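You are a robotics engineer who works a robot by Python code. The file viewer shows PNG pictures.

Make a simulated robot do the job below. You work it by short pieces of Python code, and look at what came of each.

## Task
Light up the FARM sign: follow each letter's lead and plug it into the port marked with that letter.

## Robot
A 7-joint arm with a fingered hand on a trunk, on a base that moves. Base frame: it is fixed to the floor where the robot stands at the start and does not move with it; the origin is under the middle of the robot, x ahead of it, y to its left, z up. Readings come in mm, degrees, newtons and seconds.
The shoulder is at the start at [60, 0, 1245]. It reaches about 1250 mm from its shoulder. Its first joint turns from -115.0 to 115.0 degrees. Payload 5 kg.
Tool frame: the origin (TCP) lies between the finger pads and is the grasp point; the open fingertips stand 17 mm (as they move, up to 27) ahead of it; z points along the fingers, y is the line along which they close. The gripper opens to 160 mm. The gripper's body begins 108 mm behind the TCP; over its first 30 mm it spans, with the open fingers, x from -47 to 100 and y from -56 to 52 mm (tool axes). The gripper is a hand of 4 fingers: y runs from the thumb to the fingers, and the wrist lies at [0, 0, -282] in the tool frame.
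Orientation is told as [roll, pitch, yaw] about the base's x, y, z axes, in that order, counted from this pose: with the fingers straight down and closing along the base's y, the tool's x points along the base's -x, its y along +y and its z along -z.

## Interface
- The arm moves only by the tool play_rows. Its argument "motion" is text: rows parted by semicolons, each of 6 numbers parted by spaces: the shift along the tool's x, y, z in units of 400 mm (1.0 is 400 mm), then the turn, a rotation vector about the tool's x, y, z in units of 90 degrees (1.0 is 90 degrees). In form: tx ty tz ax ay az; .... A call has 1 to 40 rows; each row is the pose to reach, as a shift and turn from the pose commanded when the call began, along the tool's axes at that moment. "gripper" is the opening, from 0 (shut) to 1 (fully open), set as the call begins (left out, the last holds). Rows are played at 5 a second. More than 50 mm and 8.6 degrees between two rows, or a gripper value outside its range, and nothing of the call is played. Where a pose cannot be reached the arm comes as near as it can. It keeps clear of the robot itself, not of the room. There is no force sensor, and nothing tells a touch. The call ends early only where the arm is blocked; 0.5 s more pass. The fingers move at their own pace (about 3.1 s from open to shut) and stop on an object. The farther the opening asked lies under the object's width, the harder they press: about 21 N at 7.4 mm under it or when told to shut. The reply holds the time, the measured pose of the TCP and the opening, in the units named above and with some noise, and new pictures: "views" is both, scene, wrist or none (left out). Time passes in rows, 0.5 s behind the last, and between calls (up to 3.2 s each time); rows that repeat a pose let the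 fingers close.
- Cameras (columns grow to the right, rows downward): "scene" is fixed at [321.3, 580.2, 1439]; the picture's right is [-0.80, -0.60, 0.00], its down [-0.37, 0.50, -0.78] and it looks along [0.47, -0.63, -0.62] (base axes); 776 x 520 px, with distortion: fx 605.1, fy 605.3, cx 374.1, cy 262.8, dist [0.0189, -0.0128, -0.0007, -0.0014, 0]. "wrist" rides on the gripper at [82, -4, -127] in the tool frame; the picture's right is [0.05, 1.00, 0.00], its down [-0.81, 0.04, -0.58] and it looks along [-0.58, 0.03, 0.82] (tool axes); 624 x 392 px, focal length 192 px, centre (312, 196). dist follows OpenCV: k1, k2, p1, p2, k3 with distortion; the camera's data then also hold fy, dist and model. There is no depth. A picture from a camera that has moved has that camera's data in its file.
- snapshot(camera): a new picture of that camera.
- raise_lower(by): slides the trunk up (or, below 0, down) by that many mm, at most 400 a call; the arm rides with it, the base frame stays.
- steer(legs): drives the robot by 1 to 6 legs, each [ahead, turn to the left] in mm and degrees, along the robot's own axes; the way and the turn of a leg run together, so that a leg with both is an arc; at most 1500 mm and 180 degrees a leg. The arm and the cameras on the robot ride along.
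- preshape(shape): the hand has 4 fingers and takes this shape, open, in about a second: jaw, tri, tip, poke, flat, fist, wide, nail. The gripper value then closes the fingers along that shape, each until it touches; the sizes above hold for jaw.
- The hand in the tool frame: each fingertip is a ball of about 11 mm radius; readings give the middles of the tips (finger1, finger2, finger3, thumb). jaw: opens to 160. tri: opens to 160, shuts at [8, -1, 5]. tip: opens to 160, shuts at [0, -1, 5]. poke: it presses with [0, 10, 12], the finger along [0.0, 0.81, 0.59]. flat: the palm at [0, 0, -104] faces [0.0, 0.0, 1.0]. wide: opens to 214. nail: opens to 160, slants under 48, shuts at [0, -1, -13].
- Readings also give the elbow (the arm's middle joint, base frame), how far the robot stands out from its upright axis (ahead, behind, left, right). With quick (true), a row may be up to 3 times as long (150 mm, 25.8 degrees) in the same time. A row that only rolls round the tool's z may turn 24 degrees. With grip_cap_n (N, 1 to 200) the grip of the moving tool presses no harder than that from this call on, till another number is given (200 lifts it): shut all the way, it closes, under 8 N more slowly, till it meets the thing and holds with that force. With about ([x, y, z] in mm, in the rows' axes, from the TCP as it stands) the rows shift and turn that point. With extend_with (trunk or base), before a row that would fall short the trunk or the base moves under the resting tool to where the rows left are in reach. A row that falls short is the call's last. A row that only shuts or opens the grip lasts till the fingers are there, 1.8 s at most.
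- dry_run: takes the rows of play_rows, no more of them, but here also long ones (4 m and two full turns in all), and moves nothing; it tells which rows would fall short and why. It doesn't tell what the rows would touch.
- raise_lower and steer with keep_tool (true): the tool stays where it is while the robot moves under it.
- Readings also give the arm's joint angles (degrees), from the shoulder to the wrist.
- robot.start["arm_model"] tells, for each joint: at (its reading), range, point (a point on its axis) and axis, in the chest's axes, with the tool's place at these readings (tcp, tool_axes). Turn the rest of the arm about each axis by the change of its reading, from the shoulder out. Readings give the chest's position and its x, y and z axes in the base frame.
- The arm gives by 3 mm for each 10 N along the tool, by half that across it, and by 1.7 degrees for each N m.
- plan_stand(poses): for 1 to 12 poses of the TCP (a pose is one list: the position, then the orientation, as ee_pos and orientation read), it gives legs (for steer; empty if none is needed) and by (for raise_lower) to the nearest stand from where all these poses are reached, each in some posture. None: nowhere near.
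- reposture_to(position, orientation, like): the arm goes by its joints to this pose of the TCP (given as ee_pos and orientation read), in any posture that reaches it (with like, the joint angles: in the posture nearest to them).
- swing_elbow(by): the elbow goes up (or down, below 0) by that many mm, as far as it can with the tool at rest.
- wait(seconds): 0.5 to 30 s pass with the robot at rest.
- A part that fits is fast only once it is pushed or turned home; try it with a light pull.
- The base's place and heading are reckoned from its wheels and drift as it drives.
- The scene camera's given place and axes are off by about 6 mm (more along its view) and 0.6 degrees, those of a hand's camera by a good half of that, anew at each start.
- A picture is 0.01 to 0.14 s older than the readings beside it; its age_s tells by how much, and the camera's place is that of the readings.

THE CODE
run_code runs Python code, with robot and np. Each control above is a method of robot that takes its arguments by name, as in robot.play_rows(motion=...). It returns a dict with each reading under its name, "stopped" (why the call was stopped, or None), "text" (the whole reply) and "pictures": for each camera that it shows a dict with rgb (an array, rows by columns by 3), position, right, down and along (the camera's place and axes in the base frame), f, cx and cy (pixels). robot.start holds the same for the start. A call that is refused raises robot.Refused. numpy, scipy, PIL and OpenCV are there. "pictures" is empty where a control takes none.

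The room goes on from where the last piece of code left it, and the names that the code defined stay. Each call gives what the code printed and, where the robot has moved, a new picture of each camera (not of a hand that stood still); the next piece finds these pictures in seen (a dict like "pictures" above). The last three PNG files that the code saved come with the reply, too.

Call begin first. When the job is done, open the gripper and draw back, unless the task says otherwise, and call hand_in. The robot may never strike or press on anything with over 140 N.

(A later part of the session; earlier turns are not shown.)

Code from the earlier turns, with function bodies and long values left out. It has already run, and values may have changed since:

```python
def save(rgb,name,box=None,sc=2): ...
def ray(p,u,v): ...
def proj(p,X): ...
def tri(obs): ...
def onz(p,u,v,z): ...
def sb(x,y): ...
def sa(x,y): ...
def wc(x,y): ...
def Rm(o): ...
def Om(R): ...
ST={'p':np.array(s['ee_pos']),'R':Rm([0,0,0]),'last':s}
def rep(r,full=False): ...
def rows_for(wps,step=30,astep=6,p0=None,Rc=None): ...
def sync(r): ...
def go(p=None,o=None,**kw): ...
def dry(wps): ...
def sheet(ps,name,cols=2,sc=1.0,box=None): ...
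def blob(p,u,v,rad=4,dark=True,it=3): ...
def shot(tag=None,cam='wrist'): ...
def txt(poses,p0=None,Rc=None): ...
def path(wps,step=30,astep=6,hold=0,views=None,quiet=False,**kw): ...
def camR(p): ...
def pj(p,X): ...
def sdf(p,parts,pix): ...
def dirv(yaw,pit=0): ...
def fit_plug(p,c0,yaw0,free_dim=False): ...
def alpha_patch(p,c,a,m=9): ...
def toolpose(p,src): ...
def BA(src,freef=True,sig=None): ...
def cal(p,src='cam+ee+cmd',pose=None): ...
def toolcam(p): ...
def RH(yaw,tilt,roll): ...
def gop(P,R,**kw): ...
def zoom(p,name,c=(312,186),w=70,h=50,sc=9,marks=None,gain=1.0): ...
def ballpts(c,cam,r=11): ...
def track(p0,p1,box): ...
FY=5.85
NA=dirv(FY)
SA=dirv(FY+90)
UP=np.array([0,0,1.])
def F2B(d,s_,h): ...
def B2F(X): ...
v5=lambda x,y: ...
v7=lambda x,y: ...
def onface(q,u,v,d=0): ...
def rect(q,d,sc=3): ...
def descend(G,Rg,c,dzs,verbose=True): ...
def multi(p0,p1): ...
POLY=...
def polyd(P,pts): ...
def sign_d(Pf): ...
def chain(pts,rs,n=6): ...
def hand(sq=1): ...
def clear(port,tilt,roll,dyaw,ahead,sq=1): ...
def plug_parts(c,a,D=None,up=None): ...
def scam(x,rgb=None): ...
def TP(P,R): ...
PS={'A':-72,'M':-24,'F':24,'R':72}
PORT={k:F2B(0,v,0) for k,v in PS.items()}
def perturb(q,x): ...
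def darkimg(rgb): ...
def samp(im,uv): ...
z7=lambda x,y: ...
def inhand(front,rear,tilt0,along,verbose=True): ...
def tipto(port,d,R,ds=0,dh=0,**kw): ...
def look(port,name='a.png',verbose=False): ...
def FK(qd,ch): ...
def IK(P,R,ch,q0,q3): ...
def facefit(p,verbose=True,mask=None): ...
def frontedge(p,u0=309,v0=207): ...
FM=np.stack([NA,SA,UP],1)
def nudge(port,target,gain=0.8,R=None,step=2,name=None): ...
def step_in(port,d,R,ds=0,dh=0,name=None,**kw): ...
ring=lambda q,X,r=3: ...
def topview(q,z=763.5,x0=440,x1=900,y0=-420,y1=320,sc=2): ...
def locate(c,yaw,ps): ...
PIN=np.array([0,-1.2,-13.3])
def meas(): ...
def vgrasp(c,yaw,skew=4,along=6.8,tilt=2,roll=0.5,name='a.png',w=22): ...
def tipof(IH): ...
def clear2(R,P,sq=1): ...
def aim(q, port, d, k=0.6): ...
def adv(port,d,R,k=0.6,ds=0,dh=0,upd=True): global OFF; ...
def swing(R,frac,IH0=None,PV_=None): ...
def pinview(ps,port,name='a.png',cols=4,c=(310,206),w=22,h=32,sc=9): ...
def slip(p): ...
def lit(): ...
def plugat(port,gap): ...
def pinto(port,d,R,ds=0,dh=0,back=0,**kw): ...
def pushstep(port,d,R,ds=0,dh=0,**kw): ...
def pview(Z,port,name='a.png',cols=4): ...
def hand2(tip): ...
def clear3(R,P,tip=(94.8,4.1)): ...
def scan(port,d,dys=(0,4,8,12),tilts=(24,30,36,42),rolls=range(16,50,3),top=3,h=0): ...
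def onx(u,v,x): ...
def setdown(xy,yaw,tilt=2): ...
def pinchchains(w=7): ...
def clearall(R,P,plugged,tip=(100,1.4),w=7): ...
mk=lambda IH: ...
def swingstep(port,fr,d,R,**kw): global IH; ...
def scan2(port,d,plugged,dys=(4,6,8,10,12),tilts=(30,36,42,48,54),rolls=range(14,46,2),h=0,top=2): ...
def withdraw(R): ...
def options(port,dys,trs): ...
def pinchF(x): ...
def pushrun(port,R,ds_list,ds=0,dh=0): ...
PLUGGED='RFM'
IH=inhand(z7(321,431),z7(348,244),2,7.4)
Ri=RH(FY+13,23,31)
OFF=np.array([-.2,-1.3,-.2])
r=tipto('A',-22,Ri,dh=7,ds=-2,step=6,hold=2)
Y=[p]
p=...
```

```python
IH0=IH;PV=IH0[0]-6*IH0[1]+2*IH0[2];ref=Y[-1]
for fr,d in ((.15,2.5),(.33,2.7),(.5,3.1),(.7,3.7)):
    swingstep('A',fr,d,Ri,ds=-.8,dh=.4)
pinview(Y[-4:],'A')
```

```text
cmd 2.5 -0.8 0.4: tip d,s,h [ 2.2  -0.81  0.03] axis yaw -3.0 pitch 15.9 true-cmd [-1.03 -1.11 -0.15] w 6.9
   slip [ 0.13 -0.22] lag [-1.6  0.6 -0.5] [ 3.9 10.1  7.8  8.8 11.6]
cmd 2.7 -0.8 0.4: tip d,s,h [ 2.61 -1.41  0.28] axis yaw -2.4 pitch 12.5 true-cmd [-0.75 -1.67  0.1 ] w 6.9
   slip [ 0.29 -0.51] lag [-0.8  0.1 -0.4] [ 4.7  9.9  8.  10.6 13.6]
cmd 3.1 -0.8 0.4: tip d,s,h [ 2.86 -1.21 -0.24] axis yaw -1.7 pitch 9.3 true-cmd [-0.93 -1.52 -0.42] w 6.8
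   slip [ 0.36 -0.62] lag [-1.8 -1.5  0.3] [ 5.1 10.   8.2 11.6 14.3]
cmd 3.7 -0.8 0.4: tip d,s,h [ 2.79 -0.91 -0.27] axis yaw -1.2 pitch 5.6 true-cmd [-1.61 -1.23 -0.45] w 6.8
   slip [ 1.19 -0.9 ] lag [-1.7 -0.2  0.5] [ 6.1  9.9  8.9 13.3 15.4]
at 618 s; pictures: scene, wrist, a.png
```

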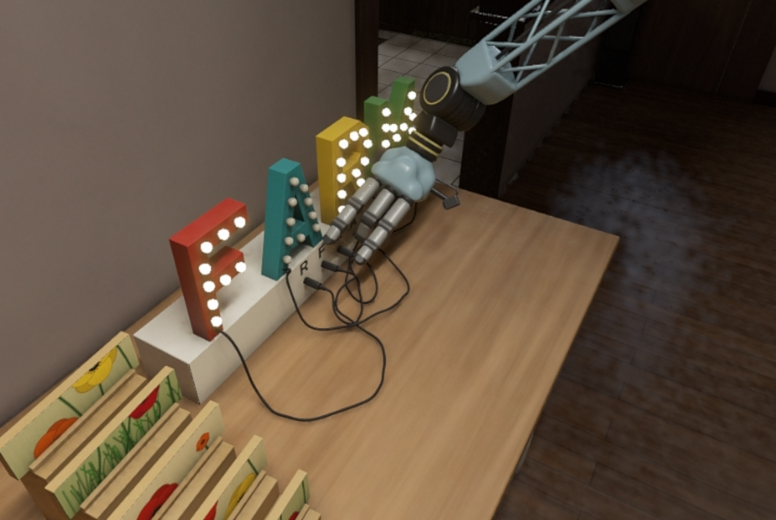

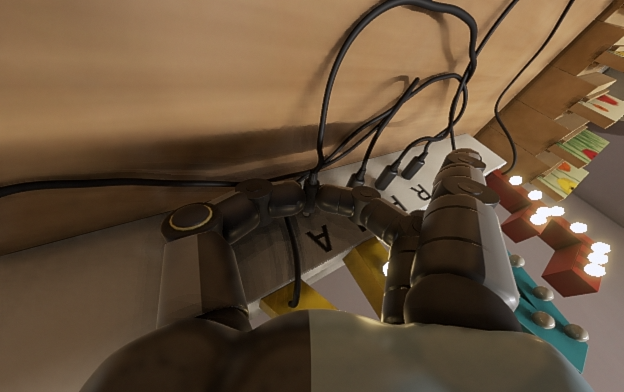

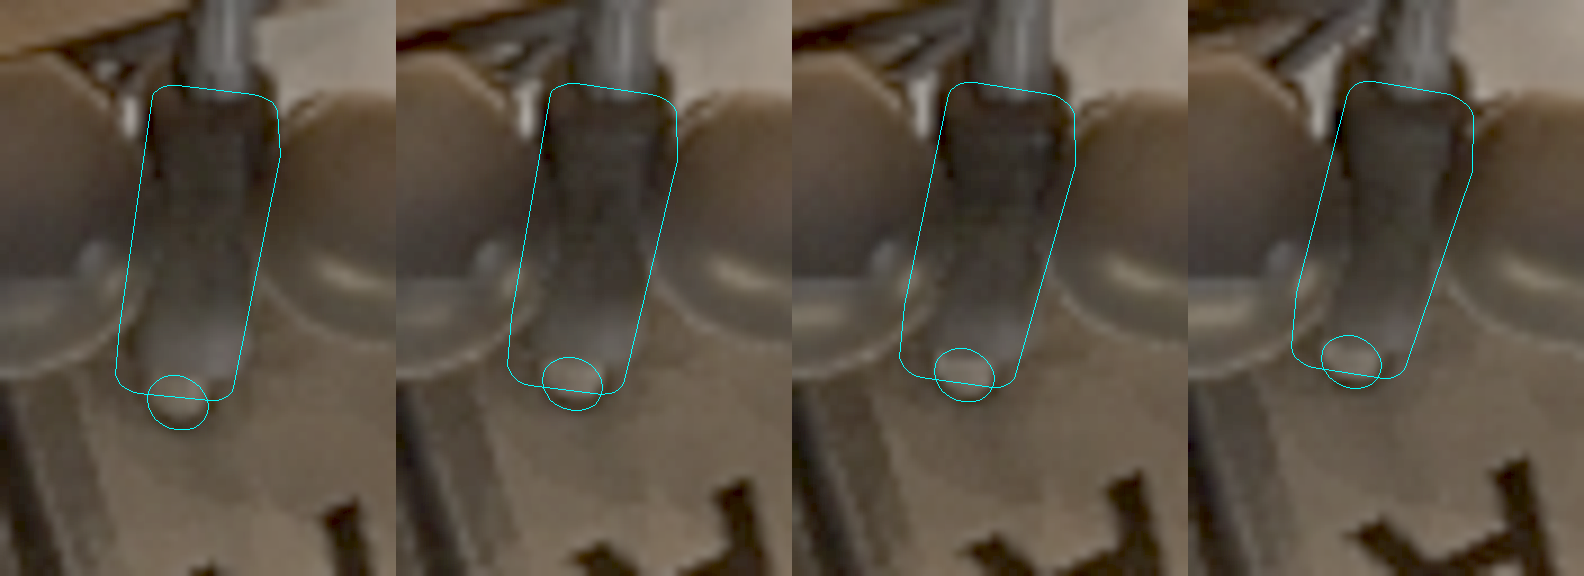

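```python
for fr,d in ((.87,4.6),(1,5.5)):
    swingstep('A',fr,d,Ri,ds=.2,dh=1)
r=go(grip_cap_n=9,gripper=0,hold=4);print(r['fingertips'])
ref=shot()
for d in (6.9,8.3):
    swingstep('A',1,d,Ri,ds=.5,dh=1.5)
gapv=lambda x,port,gp:[pj(x['fit'],P) for P in plug_parts(PORT[port]-NA*(13.25+gp),NA,up=-Ri[:,2])[:1]]
sheet([zoom(x,None,c=(311,202),w=22,h=32,sc=9,gain=2,marks=gapv(x,'A',6)) for x in Y[-4:]],'a.png',cols=4);print(lit())
```

```text
cmd 4.6 0.2 1.0: tip d,s,h [ 4.5  -0.34  0.61] axis yaw -0.6 pitch 2.4 true-cmd [-0.77 -1.58 -0.16] w 6.5
   slip [ 1.9  -0.78] lag [-1.6 -0.6  0.9] [ 6.4  8.2  8.2 15.7 16.8]
cmd 5.5 0.2 1.0: tip d,s,h [ 5.21 -1.25  0.15] axis yaw -0.1 pitch 0.0 true-cmd [-0.86 -2.49 -0.64] w 6.5
   slip [ 1.75 -0.96] lag [-1.3  0.4 -0.5] [ 5.7  7.4  7.4 16.4 18.1]
t 620.7 pos [837.2, -84.8, 796.9] ori [33.3, -19.6, 6.0] w 5.5 stopped None
[[30.2, 108.3, -1.7], [-0.8, 11.5, -12.2], [-29.7, 94.3, 4.0], [0.1, -17.7, -14.0]]
cmd 6.9 0.5 1.5: tip d,s,h [ 6.22 -1.47  0.18] axis yaw -0.1 pitch -0.1 true-cmd [-1.2  -3.05 -1.07] w 5.1
   slip [-0.23 -0.31] lag [-2.  -0.8 -1.8] [ 1.   4.8  3.3 16.5 18.3]
cmd 8.3 0.5 1.5: tip d,s,h [ 7.49 -1.17  0.14] axis yaw 0.0 pitch -0.1 true-cmd [-1.36 -2.84 -1.12] w 5.1
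   slip [-0.27 -0.62] lag [-1.3 -0.1 -1.2] [ 1.   3.9  2.8 16.4 18.1]
{'F': [253, 253, 252], 'A': [169, 153], 'R': [251, 251, 252], 'M': [252, 252]}
at 622 s; pictures: scene, wrist, a.png
```

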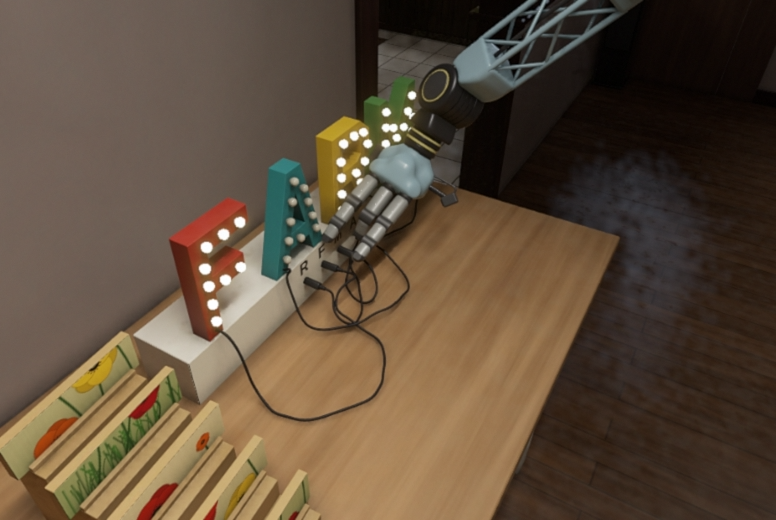

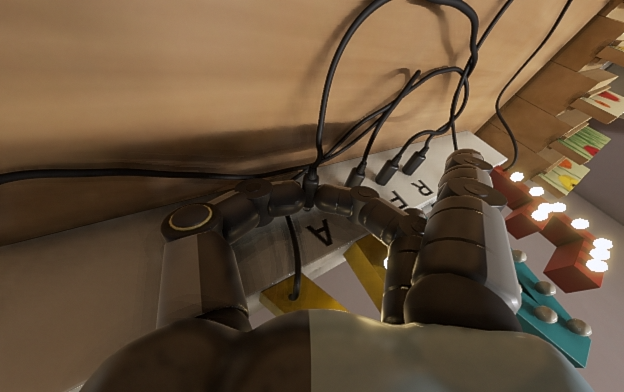

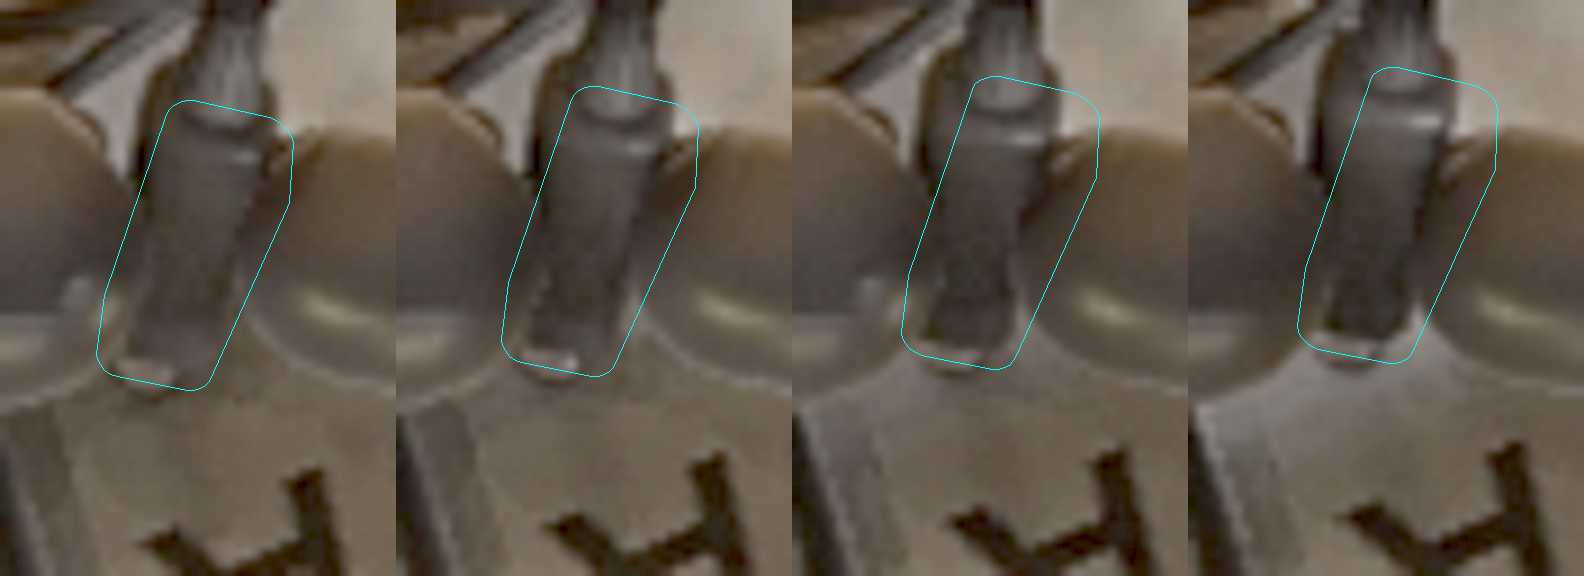

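```python
print(pinchF(Y[-1])-[0,PS['A'],0],B2F(ST['p']+ST['R']@PIN+OFF)-[0,PS['A'],0],(Y[-1]['ori']-Om(Ri)).round(1))
P=ST['p']+ST['R']@PIN
def peek(port):
    x=shot();x['fit']=facefit(x,False);print((pinchF(x)-[0,PS[port],0]).round(1),'lag',((x['ee']-x['cp'])@FM).round(1),ST['last']['grip_width'],clearall(x['fit']['R'],x['fit']['t'],PLUGGED,x['tips'][2,1:]));return x
W=[Y[-1]]
R2=RH(FY+12.5,24,33)
r=gop(P+1.8*Ri[:,1]-.7*Ri[:,2]-.6*NA,R2,step=1.5,astep=1.5,hold=1,quiet=True);W.append(peek('A'))
r=gop(P+3.6*Ri[:,1]-1.4*Ri[:,2]-.6*NA,R2,step=1.5,hold=1,quiet=True);W.append(peek('A'))
sheet([zoom(x,None,c=(311,202),w=22,h=32,sc=9,gain=2,marks=gapv(x,'A',6)) for x in W],'a.png',cols=3)
```

```text
[-21.7  -3.9   4.1] [-20.87  -2.19   5.47] [ 0.2  0.1 -0.5]
[-22.1  -3.8   5.4] lag [-1.5 -3.1 -0.9] 3.8 [ 3.3  3.7  2.5 16.4 20. ]
[-22.2  -2.9   7.6] lag [-1.3 -3.2  0. ] 3.4 [ 4.4  3.7  3.7 18.5 20.7]
at 624 s; pictures: scene, wrist, a.png
```

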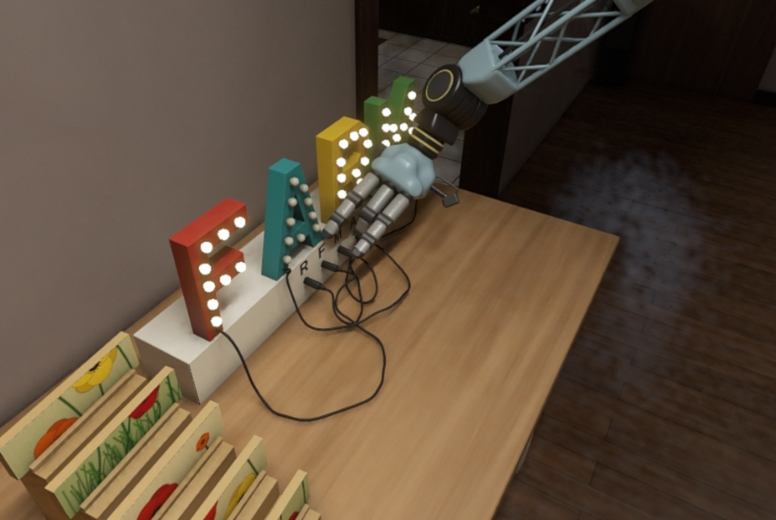

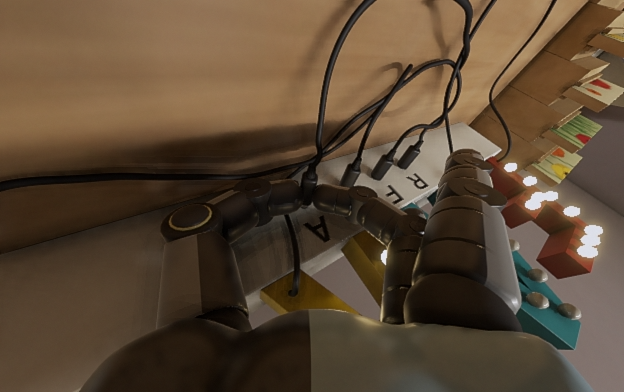

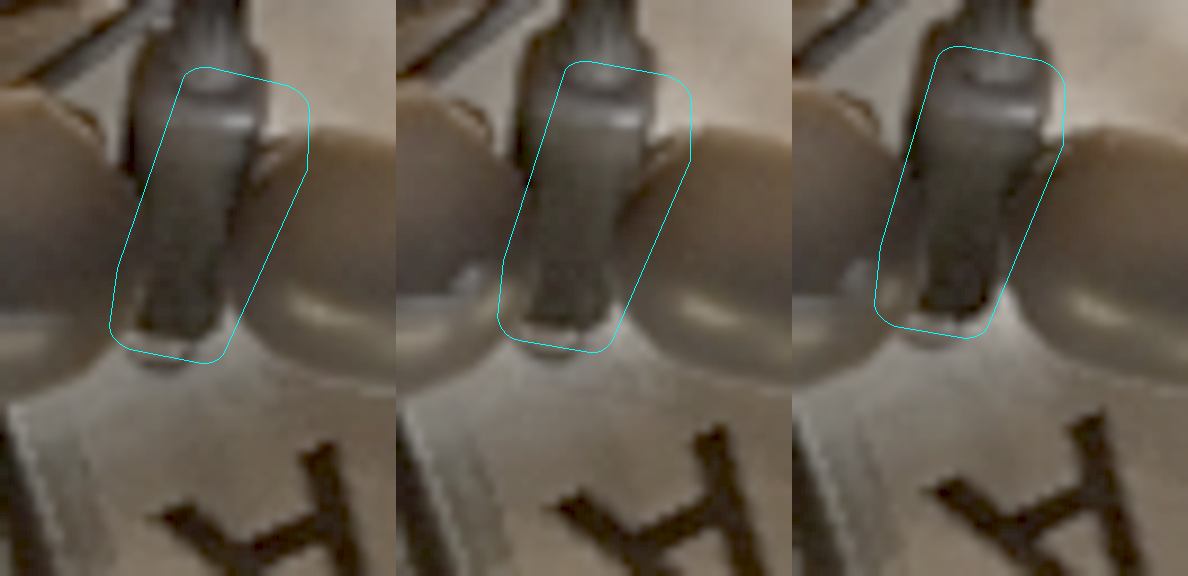

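```python
P=ST['p']+ST['R']@PIN;W=[W[-1]]
r=gop(P+1.3*R2[:,1]+.5*R2[:,2],R2,step=1.5,hold=1,quiet=True);W.append(peek('A'))
r=gop(P+1.3*R2[:,1]+.5*R2[:,2]+1.4*NA,R2,step=1.5,hold=1,quiet=True);W.append(peek('A'))
r=gop(P+1.3*R2[:,1]+.5*R2[:,2]+2.8*NA,R2,step=1.5,hold=1,quiet=True);W.append(peek('A'))
sheet([zoom(x,None,c=(311,200),w=22,h=32,sc=9,gain=2,marks=gapv(x,'A',6)) for x in W],'a.png',cols=4)
```

```text
[-22.   -2.4   7.5] lag [-0.9 -4.8 -1.5] 2.9 [ 4.2  3.4  3.7 18.4 20.3]
[-21.6  -1.9   7. ] lag [-2.2 -4.3 -2. ] 2.9 [ 3.8  2.9  3.3 17.9 19.6]
[-20.1  -1.4   6.6] lag [-1.  -3.2 -0.2] 2.9 [ 2.1  1.8  2.8 17.4 19. ]
at 626 s; pictures: scene, wrist, a.png
```

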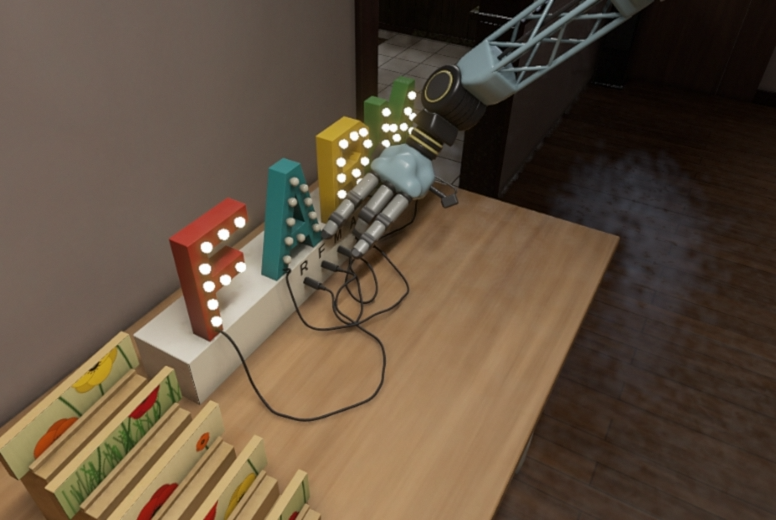

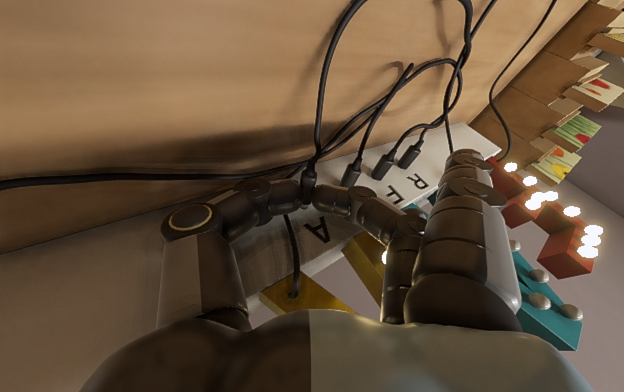

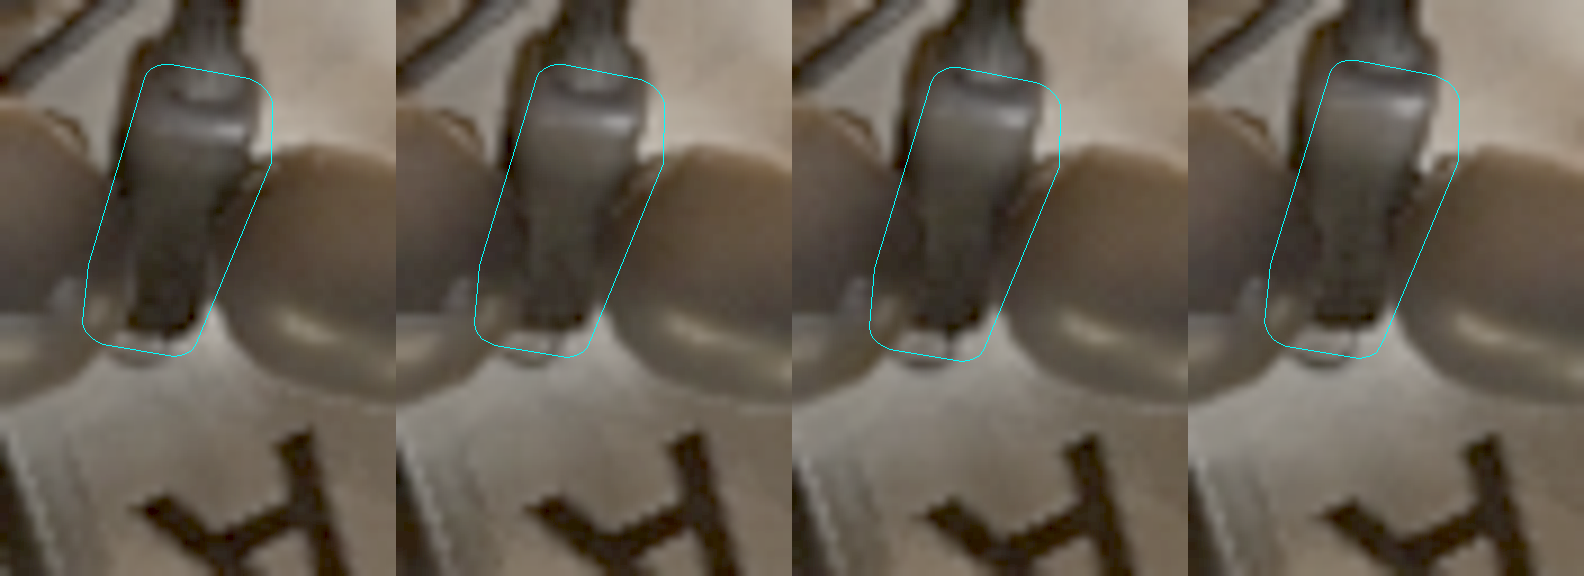

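```python
ps0=shot(cam='scene');x=W[-1];print(B2F(x['fit']['t']+x['fit']['R']@x['tips'][2]).round(1),(x['ori']-Om(R2)).round(1));print([P_.round(0).tolist() for P_ in POLY][:3])
P=ST['p']+ST['R']@PIN
r=gop(P-3*NA-3*SA-1*UP,R2,step=2,hold=1,gripper=0,grip_cap_n=6,quiet=True);W=[x,peek('A')]
r=gop(P-10*NA-4*SA-1*UP,R2,step=2.5,hold=1,quiet=True);W.append(peek('A'))
r=gop(P-35*NA-12*SA-1*UP,R2,step=5,hold=1,quiet=True);W.append(peek('A'))
sheet([zoom(x,None,c=(311,200),w=22,h=32,sc=9,gain=2) for x in W],'a.png',cols=4)
zoom(ps0,'b.png',c=(345,235),w=60,h=45,sc=10);print(lit())
```

```text
[-4.5 14.7 56.2] [ 0.4  0.  -0.1]
Traceback (most recent call last):
  File "code147", line 2, in <module>
    ps0=shot(cam='scene');x=W[-1];print(B2F(x['fit']['t']+x['fit']['R']@x['tips'][2]).round(1),(x['ori']-Om(R2)).round(1));print([P_.round(0).tolist() for P_ in POLY][:3])
                                                                                                                                  ^^^^^^^^
AttributeError: 'list' object has no attribute 'round'. Did you mean: 'count'?
at 626 s; pictures: none, as the robot has not moved
```

```python
print([np.round(P_).tolist() for P_ in POLY])
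P=ST['p']+ST['R']@PIN
r=gop(P-3*NA-3*SA-1*UP,R2,step=2,hold=1,gripper=0,grip_cap_n=6,quiet=True);W=[x,peek('A')]
r=gop(P-10*NA-4*SA-1*UP,R2,step=2.5,hold=1,quiet=True);W.append(peek('A'))
r=gop(P-35*NA-12*SA-1*UP,R2,step=5,hold=1,quiet=True);W.append(peek('A'))
sheet([zoom(x,None,c=(311,200),w=22,h=32,sc=9,gain=2) for x in W],'a.png',cols=4)
zoom(ps0,'b.png',c=(345,235),w=60,h=45,sc=10);print(lit())
```

```text
[[[136, 41], [108, 41], [98, 74], [50, 74], [42, 41], [14, 41], [58, 215], [90, 215]], [[-21, 41], [-50, 41], [-50, 108], [-75, 108], [-107, 41], [-135, 41], [-105, 108], [-135, 150], [-120, 215], [-21, 215]], [[250, 41], [280, 41], [280, 215], [175, 215], [175, 188], [250, 188], [250, 138], [195, 138], [195, 110], [250, 110]], [[-168, 41], [-310, 41], [-310, 215], [-168, 215]]]
[-22.   -3.1   6.7] lag [ 0.4 -1.8 -0.5] 2.4 [ 4.   3.9  3.8 17.6 20.3]
[-29.1  -2.5   7.3] lag [0.2 0.9 0.3] 1.3 [ 9.9 10.7 10.4 18.3 20.3]
[-53.4 -10.5   6.8] lag [ 0.5 -0.4 -0.6] 1.3 [29.9 35.9 30.8 17.8 31.7]
{'F': [253, 252, 252], 'A': [168, 152], 'R': [251, 252, 252], 'M': [252, 252]}
at 629 s; pictures: scene, wrist, a.png, b.png
```

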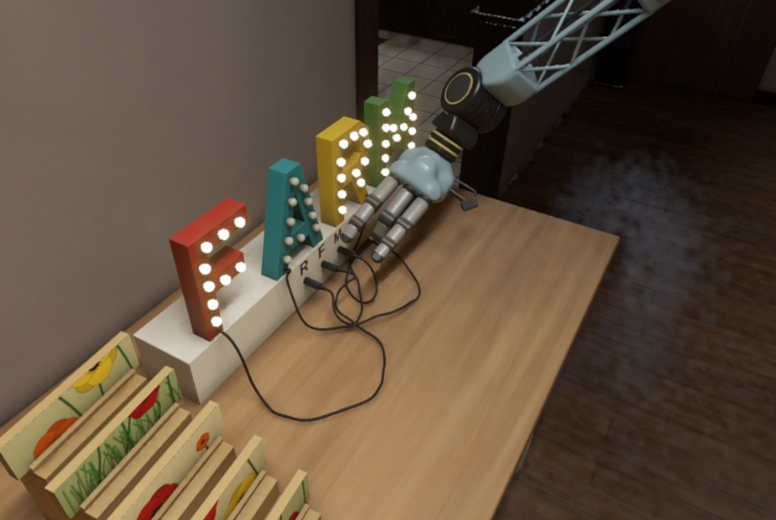

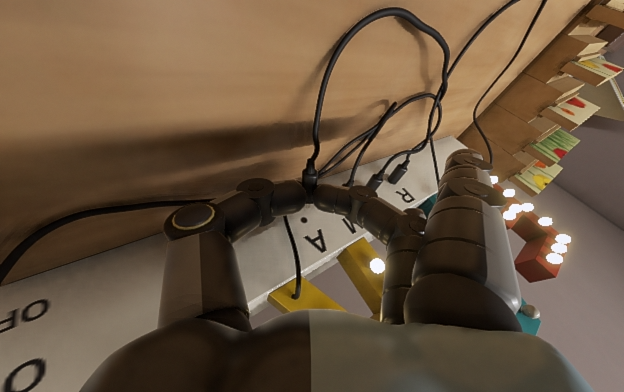

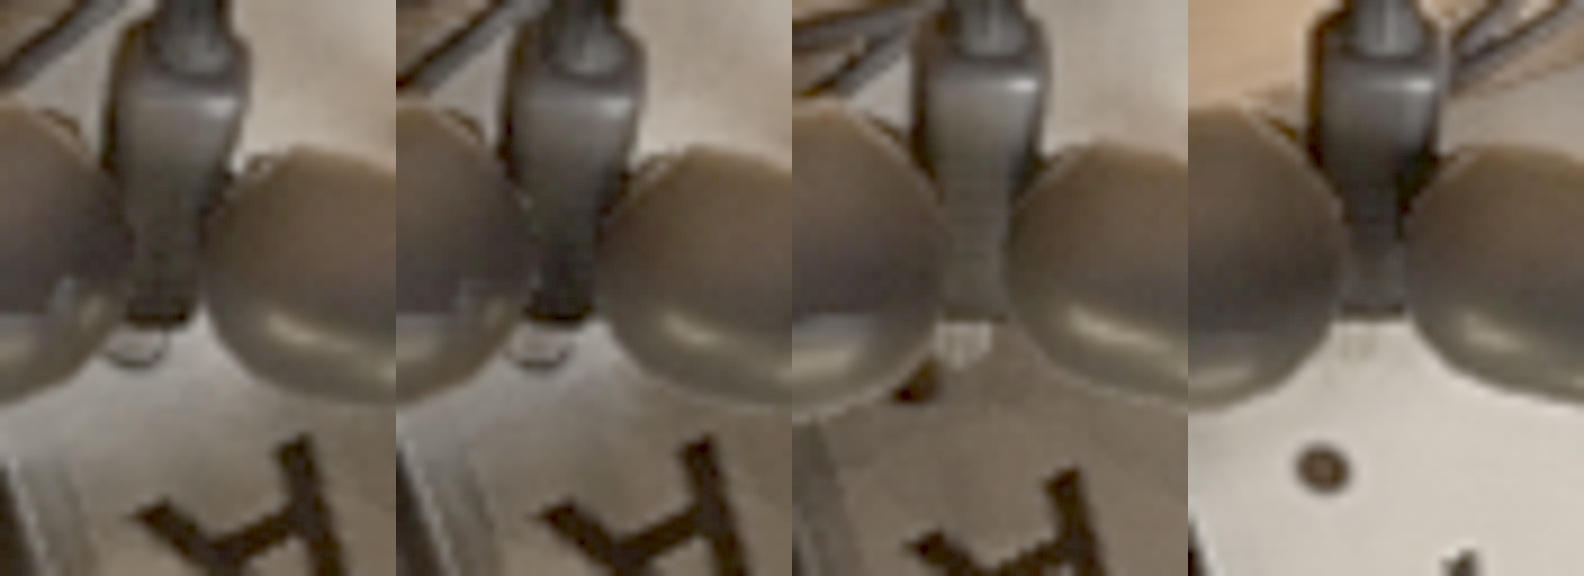

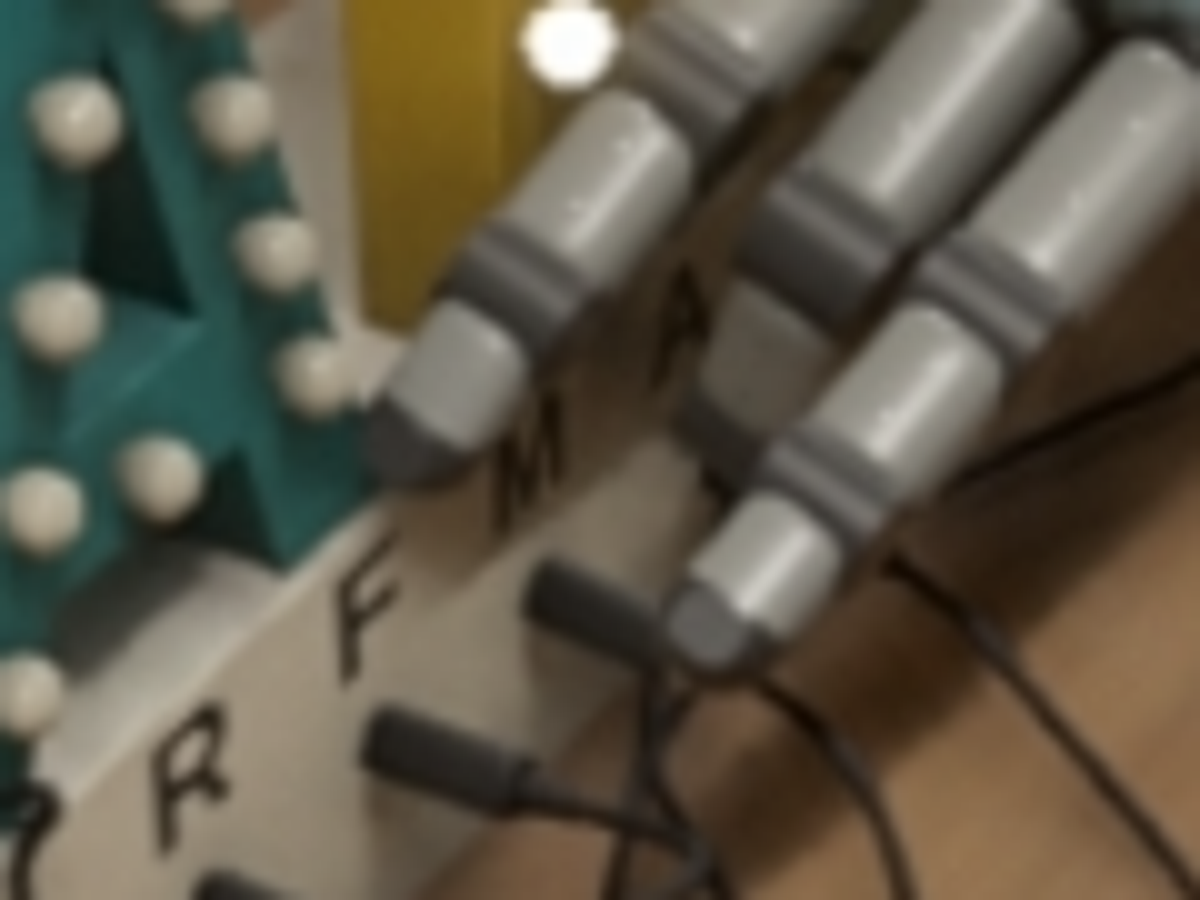

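```python
r=path([TP([765,-125,806],RH(10,22,28)),TP([725,-145,800],RH(-15,16,18)),TP([700,-155,788],RH(-40,10,11))],step=9,astep=4,hold=1);p0=shot()
r=gop([698,-156,777.5],RH(-42,10,10),step=2.5,hold=1)
r=go(gripper=24/160,hold=5,quiet=True)
r=gop([698,-156,820],RH(-50,4,6),step=8,hold=2);p1=shot()
sheet([zoom(x,None,c=(312,180),w=50,h=45,sc=7,gain=1.6) for x in (p0,p1)],'a.png');print(lit())
```

```text
t 633.9 pos [703.6, -153.2, 774.7] ori [11.0, -9.7, -41.9] w 1.3 stopped None
t 635.2 pos [702.3, -155.8, 766.0] ori [10.0, -9.9, -43.7] w 1.9 stopped None
t 639.5 pos [700.4, -155.2, 806.3] ori [6.1, -4.2, -50.5] w 23.4 stopped None
{'F': [253, 253, 252], 'A': [169, 152], 'R': [252, 251, 252], 'M': [252, 252]}
at 640 s; pictures: scene, wrist, a.png
```

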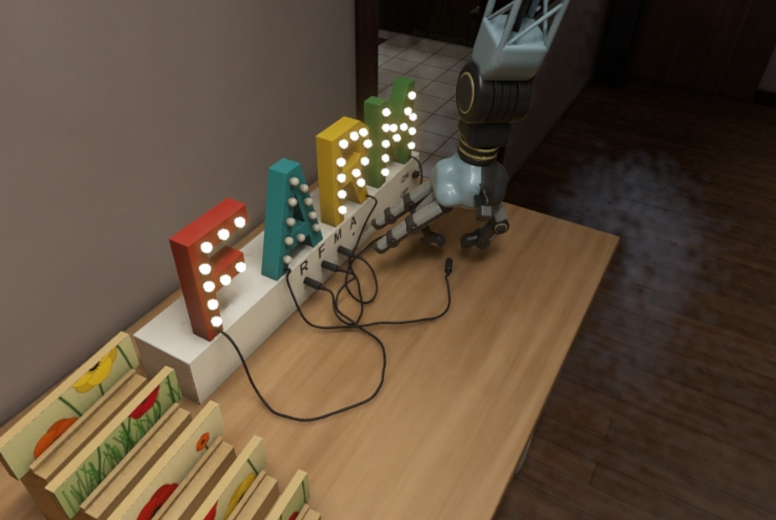

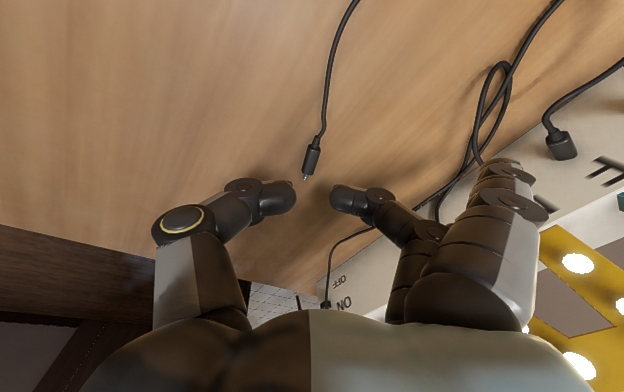

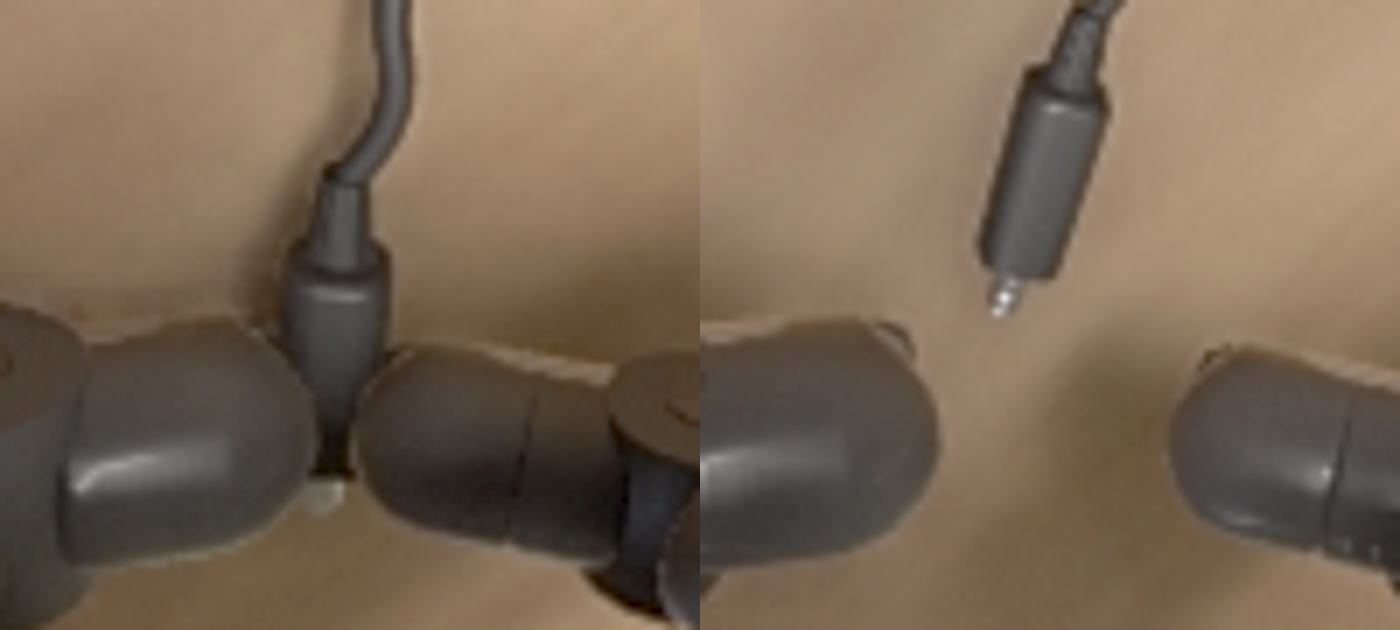

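```python
q=cal(p1);A_=onz(q,262+315/7,135+275/7,767+3);B_=onz(q,262+368/7,135+85/7,767+3)
c0=(A_+B_)/2;c0[2]=767;y0=np.degrees(np.arctan2(*(A_-B_)[1::-1]));print(c0,y0)
c,y=locate(c0,y0,[p1])
Rg=RH(y+6,2,1);G=c-7.8*dirv(y)+[0,0,6]
print(clearall(Rg,G-[0,0,3]-Rg@PIN,'RFM',(125,-15),22),[(G-Rg@PIN+Rg@np.array([x,125,-15])).round(0) for x in (-30,30)])
r=gop(G+[0,0,40],RH(y+6,2,3),step=12,astep=5,quiet=True,gripper=22/160)
r=gop(G+[0,0,14],Rg,step=8,astep=5,hold=2);p=shot();print(fit_plug(cal(p),c,y)[:3])
zoom(p,'a.png',c=(312,192),w=50,h=35,sc=7,gain=1.6,marks=[pj(cal(p),P) for P in plug_parts(c,dirv(y))[:2]])
```

```text
[ 699.61 -151.09  767.  ] -61.2311555775779
    [ 699.32 -150.51  767.  ] -62.6 0.134
[30.5 68.8 87.2 -3.3 24.4] [array([818., -99., 778.]), array([785., -49., 776.])]
t 641.7 pos [696.9, -144.4, 772.8] ori [1.4, -1.8, -56.7] w 22.2 stopped None
(array([ 698.82, -150.39,  767.  ]), -62.73720820663816, 0.16664694580759018)
at 642 s; pictures: scene, wrist, a.png
```

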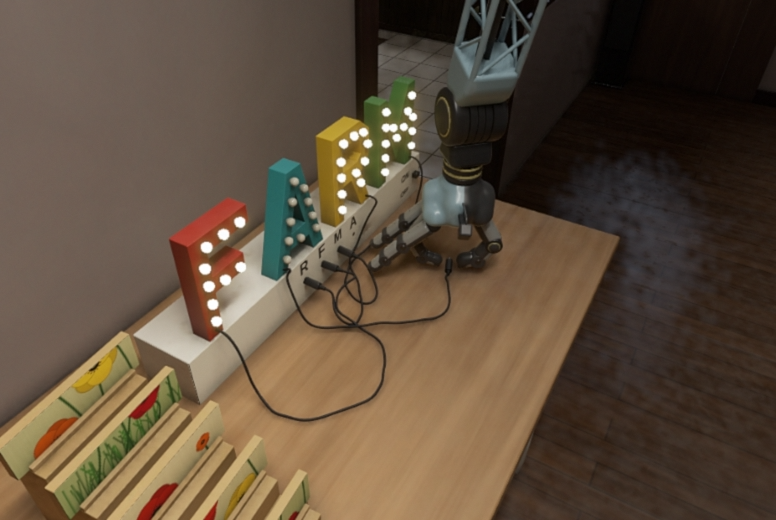

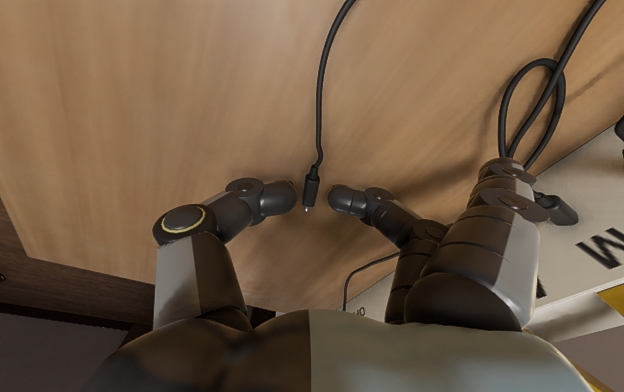

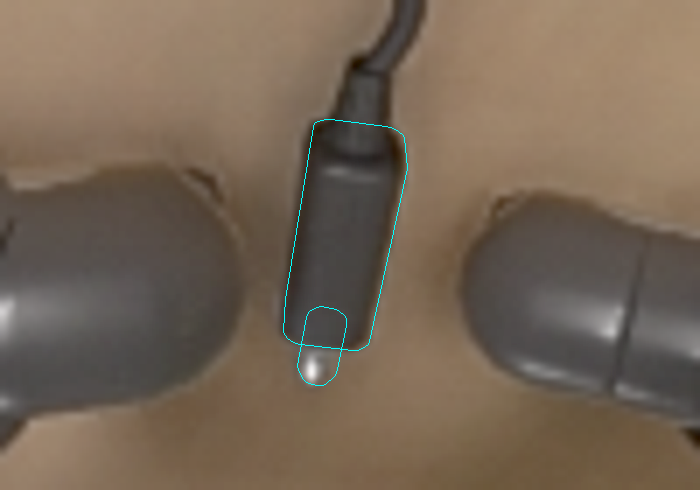

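```python
r=gop(G+[0,0,4],Rg,step=4,quiet=True);r=gop(G+[0,0,-3.6],Rg,step=2,hold=1);p0=shot();print(frontedge(p0,308,219))
r=go(gripper=0,grip_cap_n=5,hold=10);p1=shot()
r=gop(G+[0,0,5],RH(y+6,2,3),step=3,quiet=True)
r=gop(G+[0,0,25],RH(y+6,2,5),step=6,hold=1);p2=shot();print(r['fingertips']);g=(p0,p1,p2)
sheet([zoom(x,None,c=(312,192),w=50,h=35,sc=7,gain=2) for x in (p,p0,p1,p2)],'a.png');print(lit())
```

```text
t 644.5 pos [695.8, -143.9, 759.3] ori [0.9, -1.8, -56.6] w 22.2 stopped None
(219.01335478994105, 37.081686463698894, 105.56210725151357)
t 647.0 pos [697.1, -143.0, 758.2] ori [2.2, -1.8, -56.6] w 7.9 stopped None
t 649.4 pos [696.0, -144.2, 784.8] ori [4.9, -1.7, -56.8] w 7.8 stopped None
[[30.7, 101.1, 2.2], [0.2, 12.4, -11.7], [-30.2, 111.3, -3.8], [-0.6, -17.2, -14.6]]
{'F': [253, 253, 252], 'A': [168, 153], 'R': [251, 251, 251], 'M': [252, 253]}
at 649 s; pictures: scene, wrist, a.png
```

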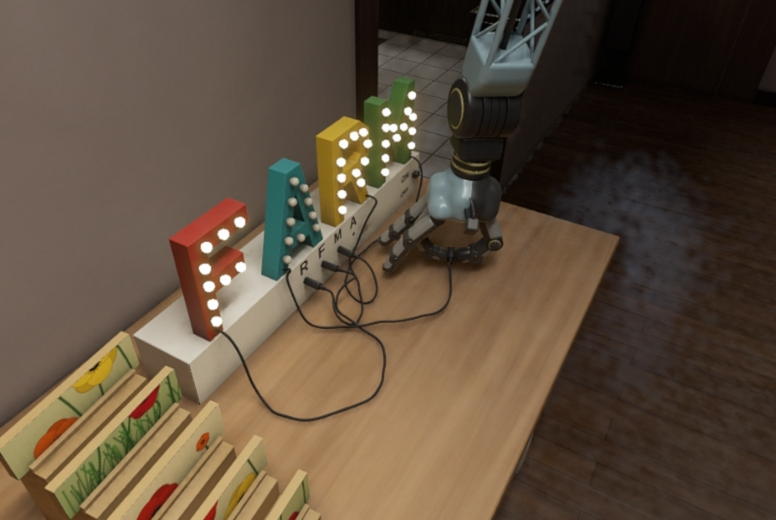

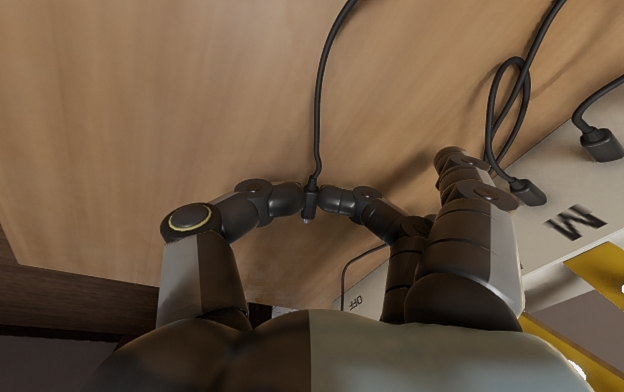

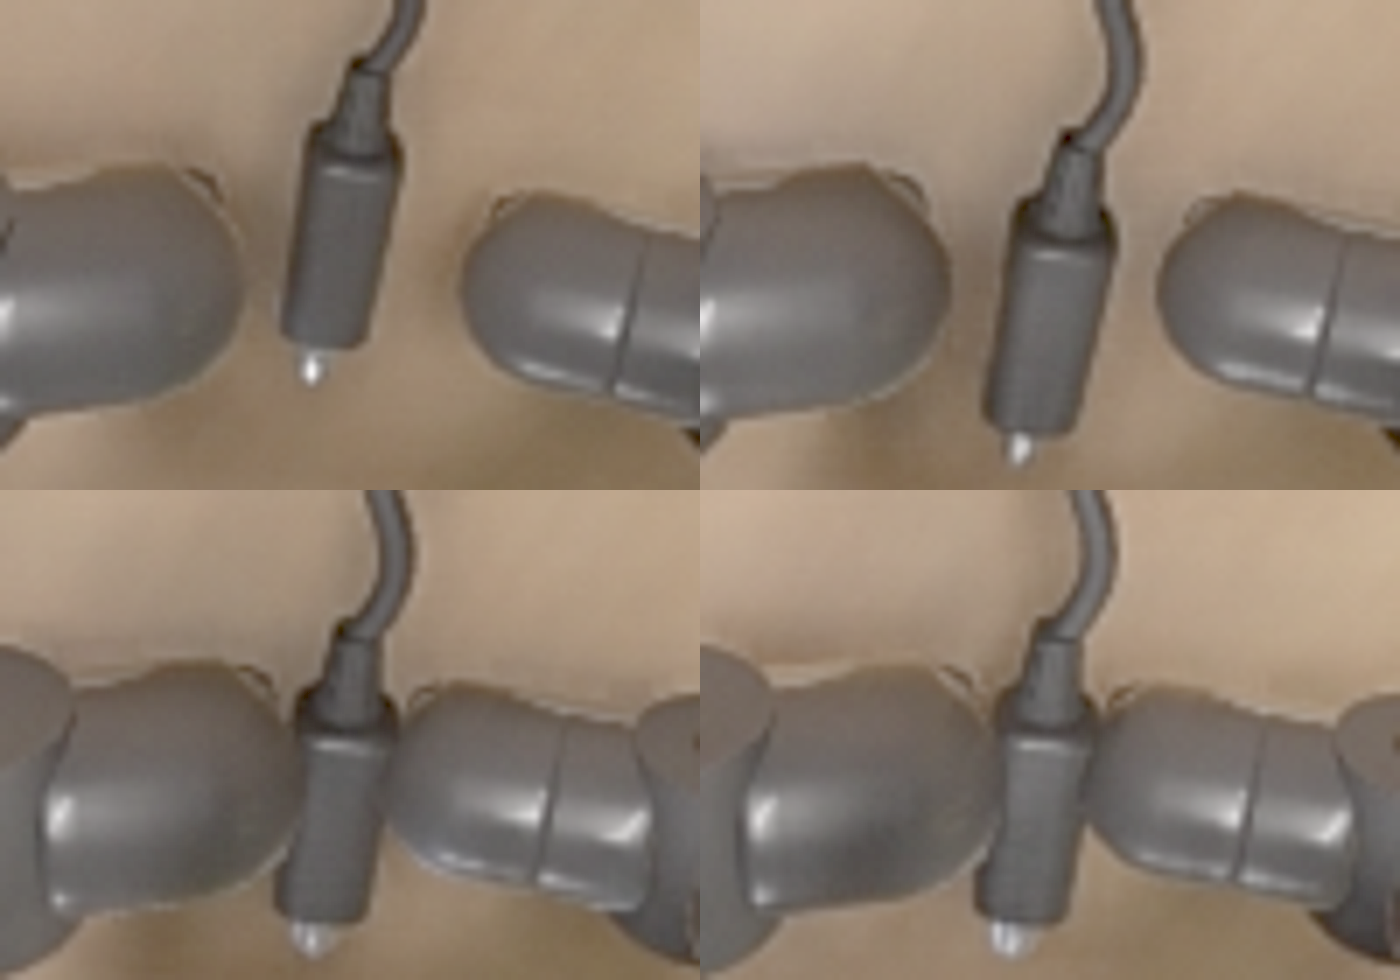

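```python
r=path([TP([695,-147,815],RH(-56,2,12)),TP([705,-142,822],RH(-25,2,18)),TP([735,-125,822],RH(5,5,22)),TP([772,-108,820],RH(17,14,27))],step=10,astep=5,hold=2)
p=shot()
IH=inhand(z7(320,432),z7(350,251),2,8.1);print(IH[0].round(1),IH[1].round(3))
print(frontedge(g[2],307.2,218.5),frontedge(p,307.2,218.5))
sheet([zoom(x,None,c=(310,202),w=20,h=28,sc=14,gain=1.6,marks=m) for x,m in ((g[2],mk(IH)),(p,None),(p,mk(IH)))],'a.png',cols=3)
for dy in (8,10,12,14):
    for t,ro in ((22,25),(22,28),(22,31),(25,25),(25,28)):
        R=RH(FY+dy,t,ro);a=(R@IH[1])@FM
        P0=F2B(1,PS['A'],0)-R@tipof(IH)
        IH1=swing(R,1,IH,IH[0]-7.5*IH[1]+2*IH[2]);P1=F2B(5,PS['A'],0)-R@tipof(IH1)
        print(dy,t,ro,'plug yaw %.0f pitch %.0f'%(np.degrees(np.arctan2(a[1],a[0])),np.degrees(np.arcsin(a[2]))),clearall(R,P0,PLUGGED,(111.3,-3.8)),clearall(R,P1,PLUGGED,(111.3,-3.8)))
```

```text
t 653.8 pos [771.8, -102.3, 810.1] ori [27.7, -12.6, 10.4] w 7.8 stopped None
in hand: lateral -0.6, up -5.2, yaw -4.6, pitch 1.8
[-7.9 -1.8 -7.8] [-1.   -0.08  0.  ]
(218.7782893632596, 36.31147617449733, 103.87531704829094) (219.397279598672, 36.27475958681018, 145.53150312438368)
8 22 25 plug yaw -6 pitch 18 [ 1.1  7.7 12.  12.2  4.8] [ 4.5  4.6  8.4 20.9 13.4]
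8 22 28 plug yaw -7 pitch 17 [ 3.8  7.4 11.1 10.4  6.9] [ 8.9  4.2  7.1 18.8 15.2]
8 22 31 plug yaw -8 pitch 16 [ 7.6  7.  10.   8.6  8.9] [ 9.9  3.7  5.5 16.6 17. ]
8 25 25 plug yaw -7 pitch 20 [ 1.   7.6 14.3 10.7  3.3] [ 5.8  4.8 11.9 20.7 13.2]
8 25 28 plug yaw -8 pitch 19 [ 3.7  7.2 13.2  9.   5.3] [10.2  4.4  9.3 18.6 15.1]
10 22 25 plug yaw -4 pitch 18 [ 4.6 11.4 13.1 12.2  5.7] [ 6.7  8.2  9.6 20.9 13.6]
10 22 28 plug yaw -5 pitch 17 [ 6.6 10.9 11.7 10.4  7.7] [ 8.4  7.7  8.4 18.7 15.4]
10 22 31 plug yaw -6 pitch 16 [ 9.7 10.5 11.1  8.6  9.8] [ 8.5  7.1  6.7 16.6 17.2]
10 25 25 plug yaw -5 pitch 20 [ 4.4 11.2 15.4 10.7  4.2] [ 7.9  8.4 13.1 20.7 13.4]
10 25 28 plug yaw -6 pitch 19 [ 6.5 10.8 14.4  9.   6.2] [ 8.8  7.9 10.5 18.6 15.3]
12 22 25 plug yaw -2 pitch 18 [ 8.1 15.  12.4 12.2  6.6] [ 6.9 11.8 10.7 20.9 13.8]
12 22 28 plug yaw -3 pitch 17 [ 9.6 14.5 11.  10.4  8.7] [ 7.  11.2  9.7 18.7 15.6]
12 22 31 plug yaw -4 pitch 16 [10.5 13.9 10.9  8.6 10.7] [ 7.1 10.5  7.9 16.6 17.4]
12 25 25 plug yaw -3 pitch 20 [ 7.9 14.8 16.6 10.7  5.1] [ 7.3 12.  14.3 20.7 13.6]
12 25 28 plug yaw -4 pitch 19 [ 9.5 14.3 15.4  9.   7.1] [ 7.4 11.4 12.2 18.5 15.5]
14 22 25 plug yaw 0 pitch 18 [ 8.7 15.7 11.7 12.2  7.7] [ 5.5 14.  10.8 20.9 14. ]
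14 22 28 plug yaw -1 pitch 17 [ 8.9 15.7 10.2 10.4  9.7] [ 5.6 12.9  7.7 18.7 15.9]
14 22 31 plug yaw -2 pitch 16 [ 9.1 13.  10.2  8.6 11.7] [ 5.8  9.5  5.8 16.6 17.7]
14 25 25 plug yaw -1 pitch 20 [ 8.8 18.4 15.8 10.7  6.2] [ 5.9 15.6 15.4 20.7 13.9]
14 25 28 plug yaw -2 pitch 19 [ 9.  17.8 14.6  9.   8.1] [ 6.  14.9 13.8 18.5 15.7]
at 654 s; pictures: scene, wrist, a.png
```

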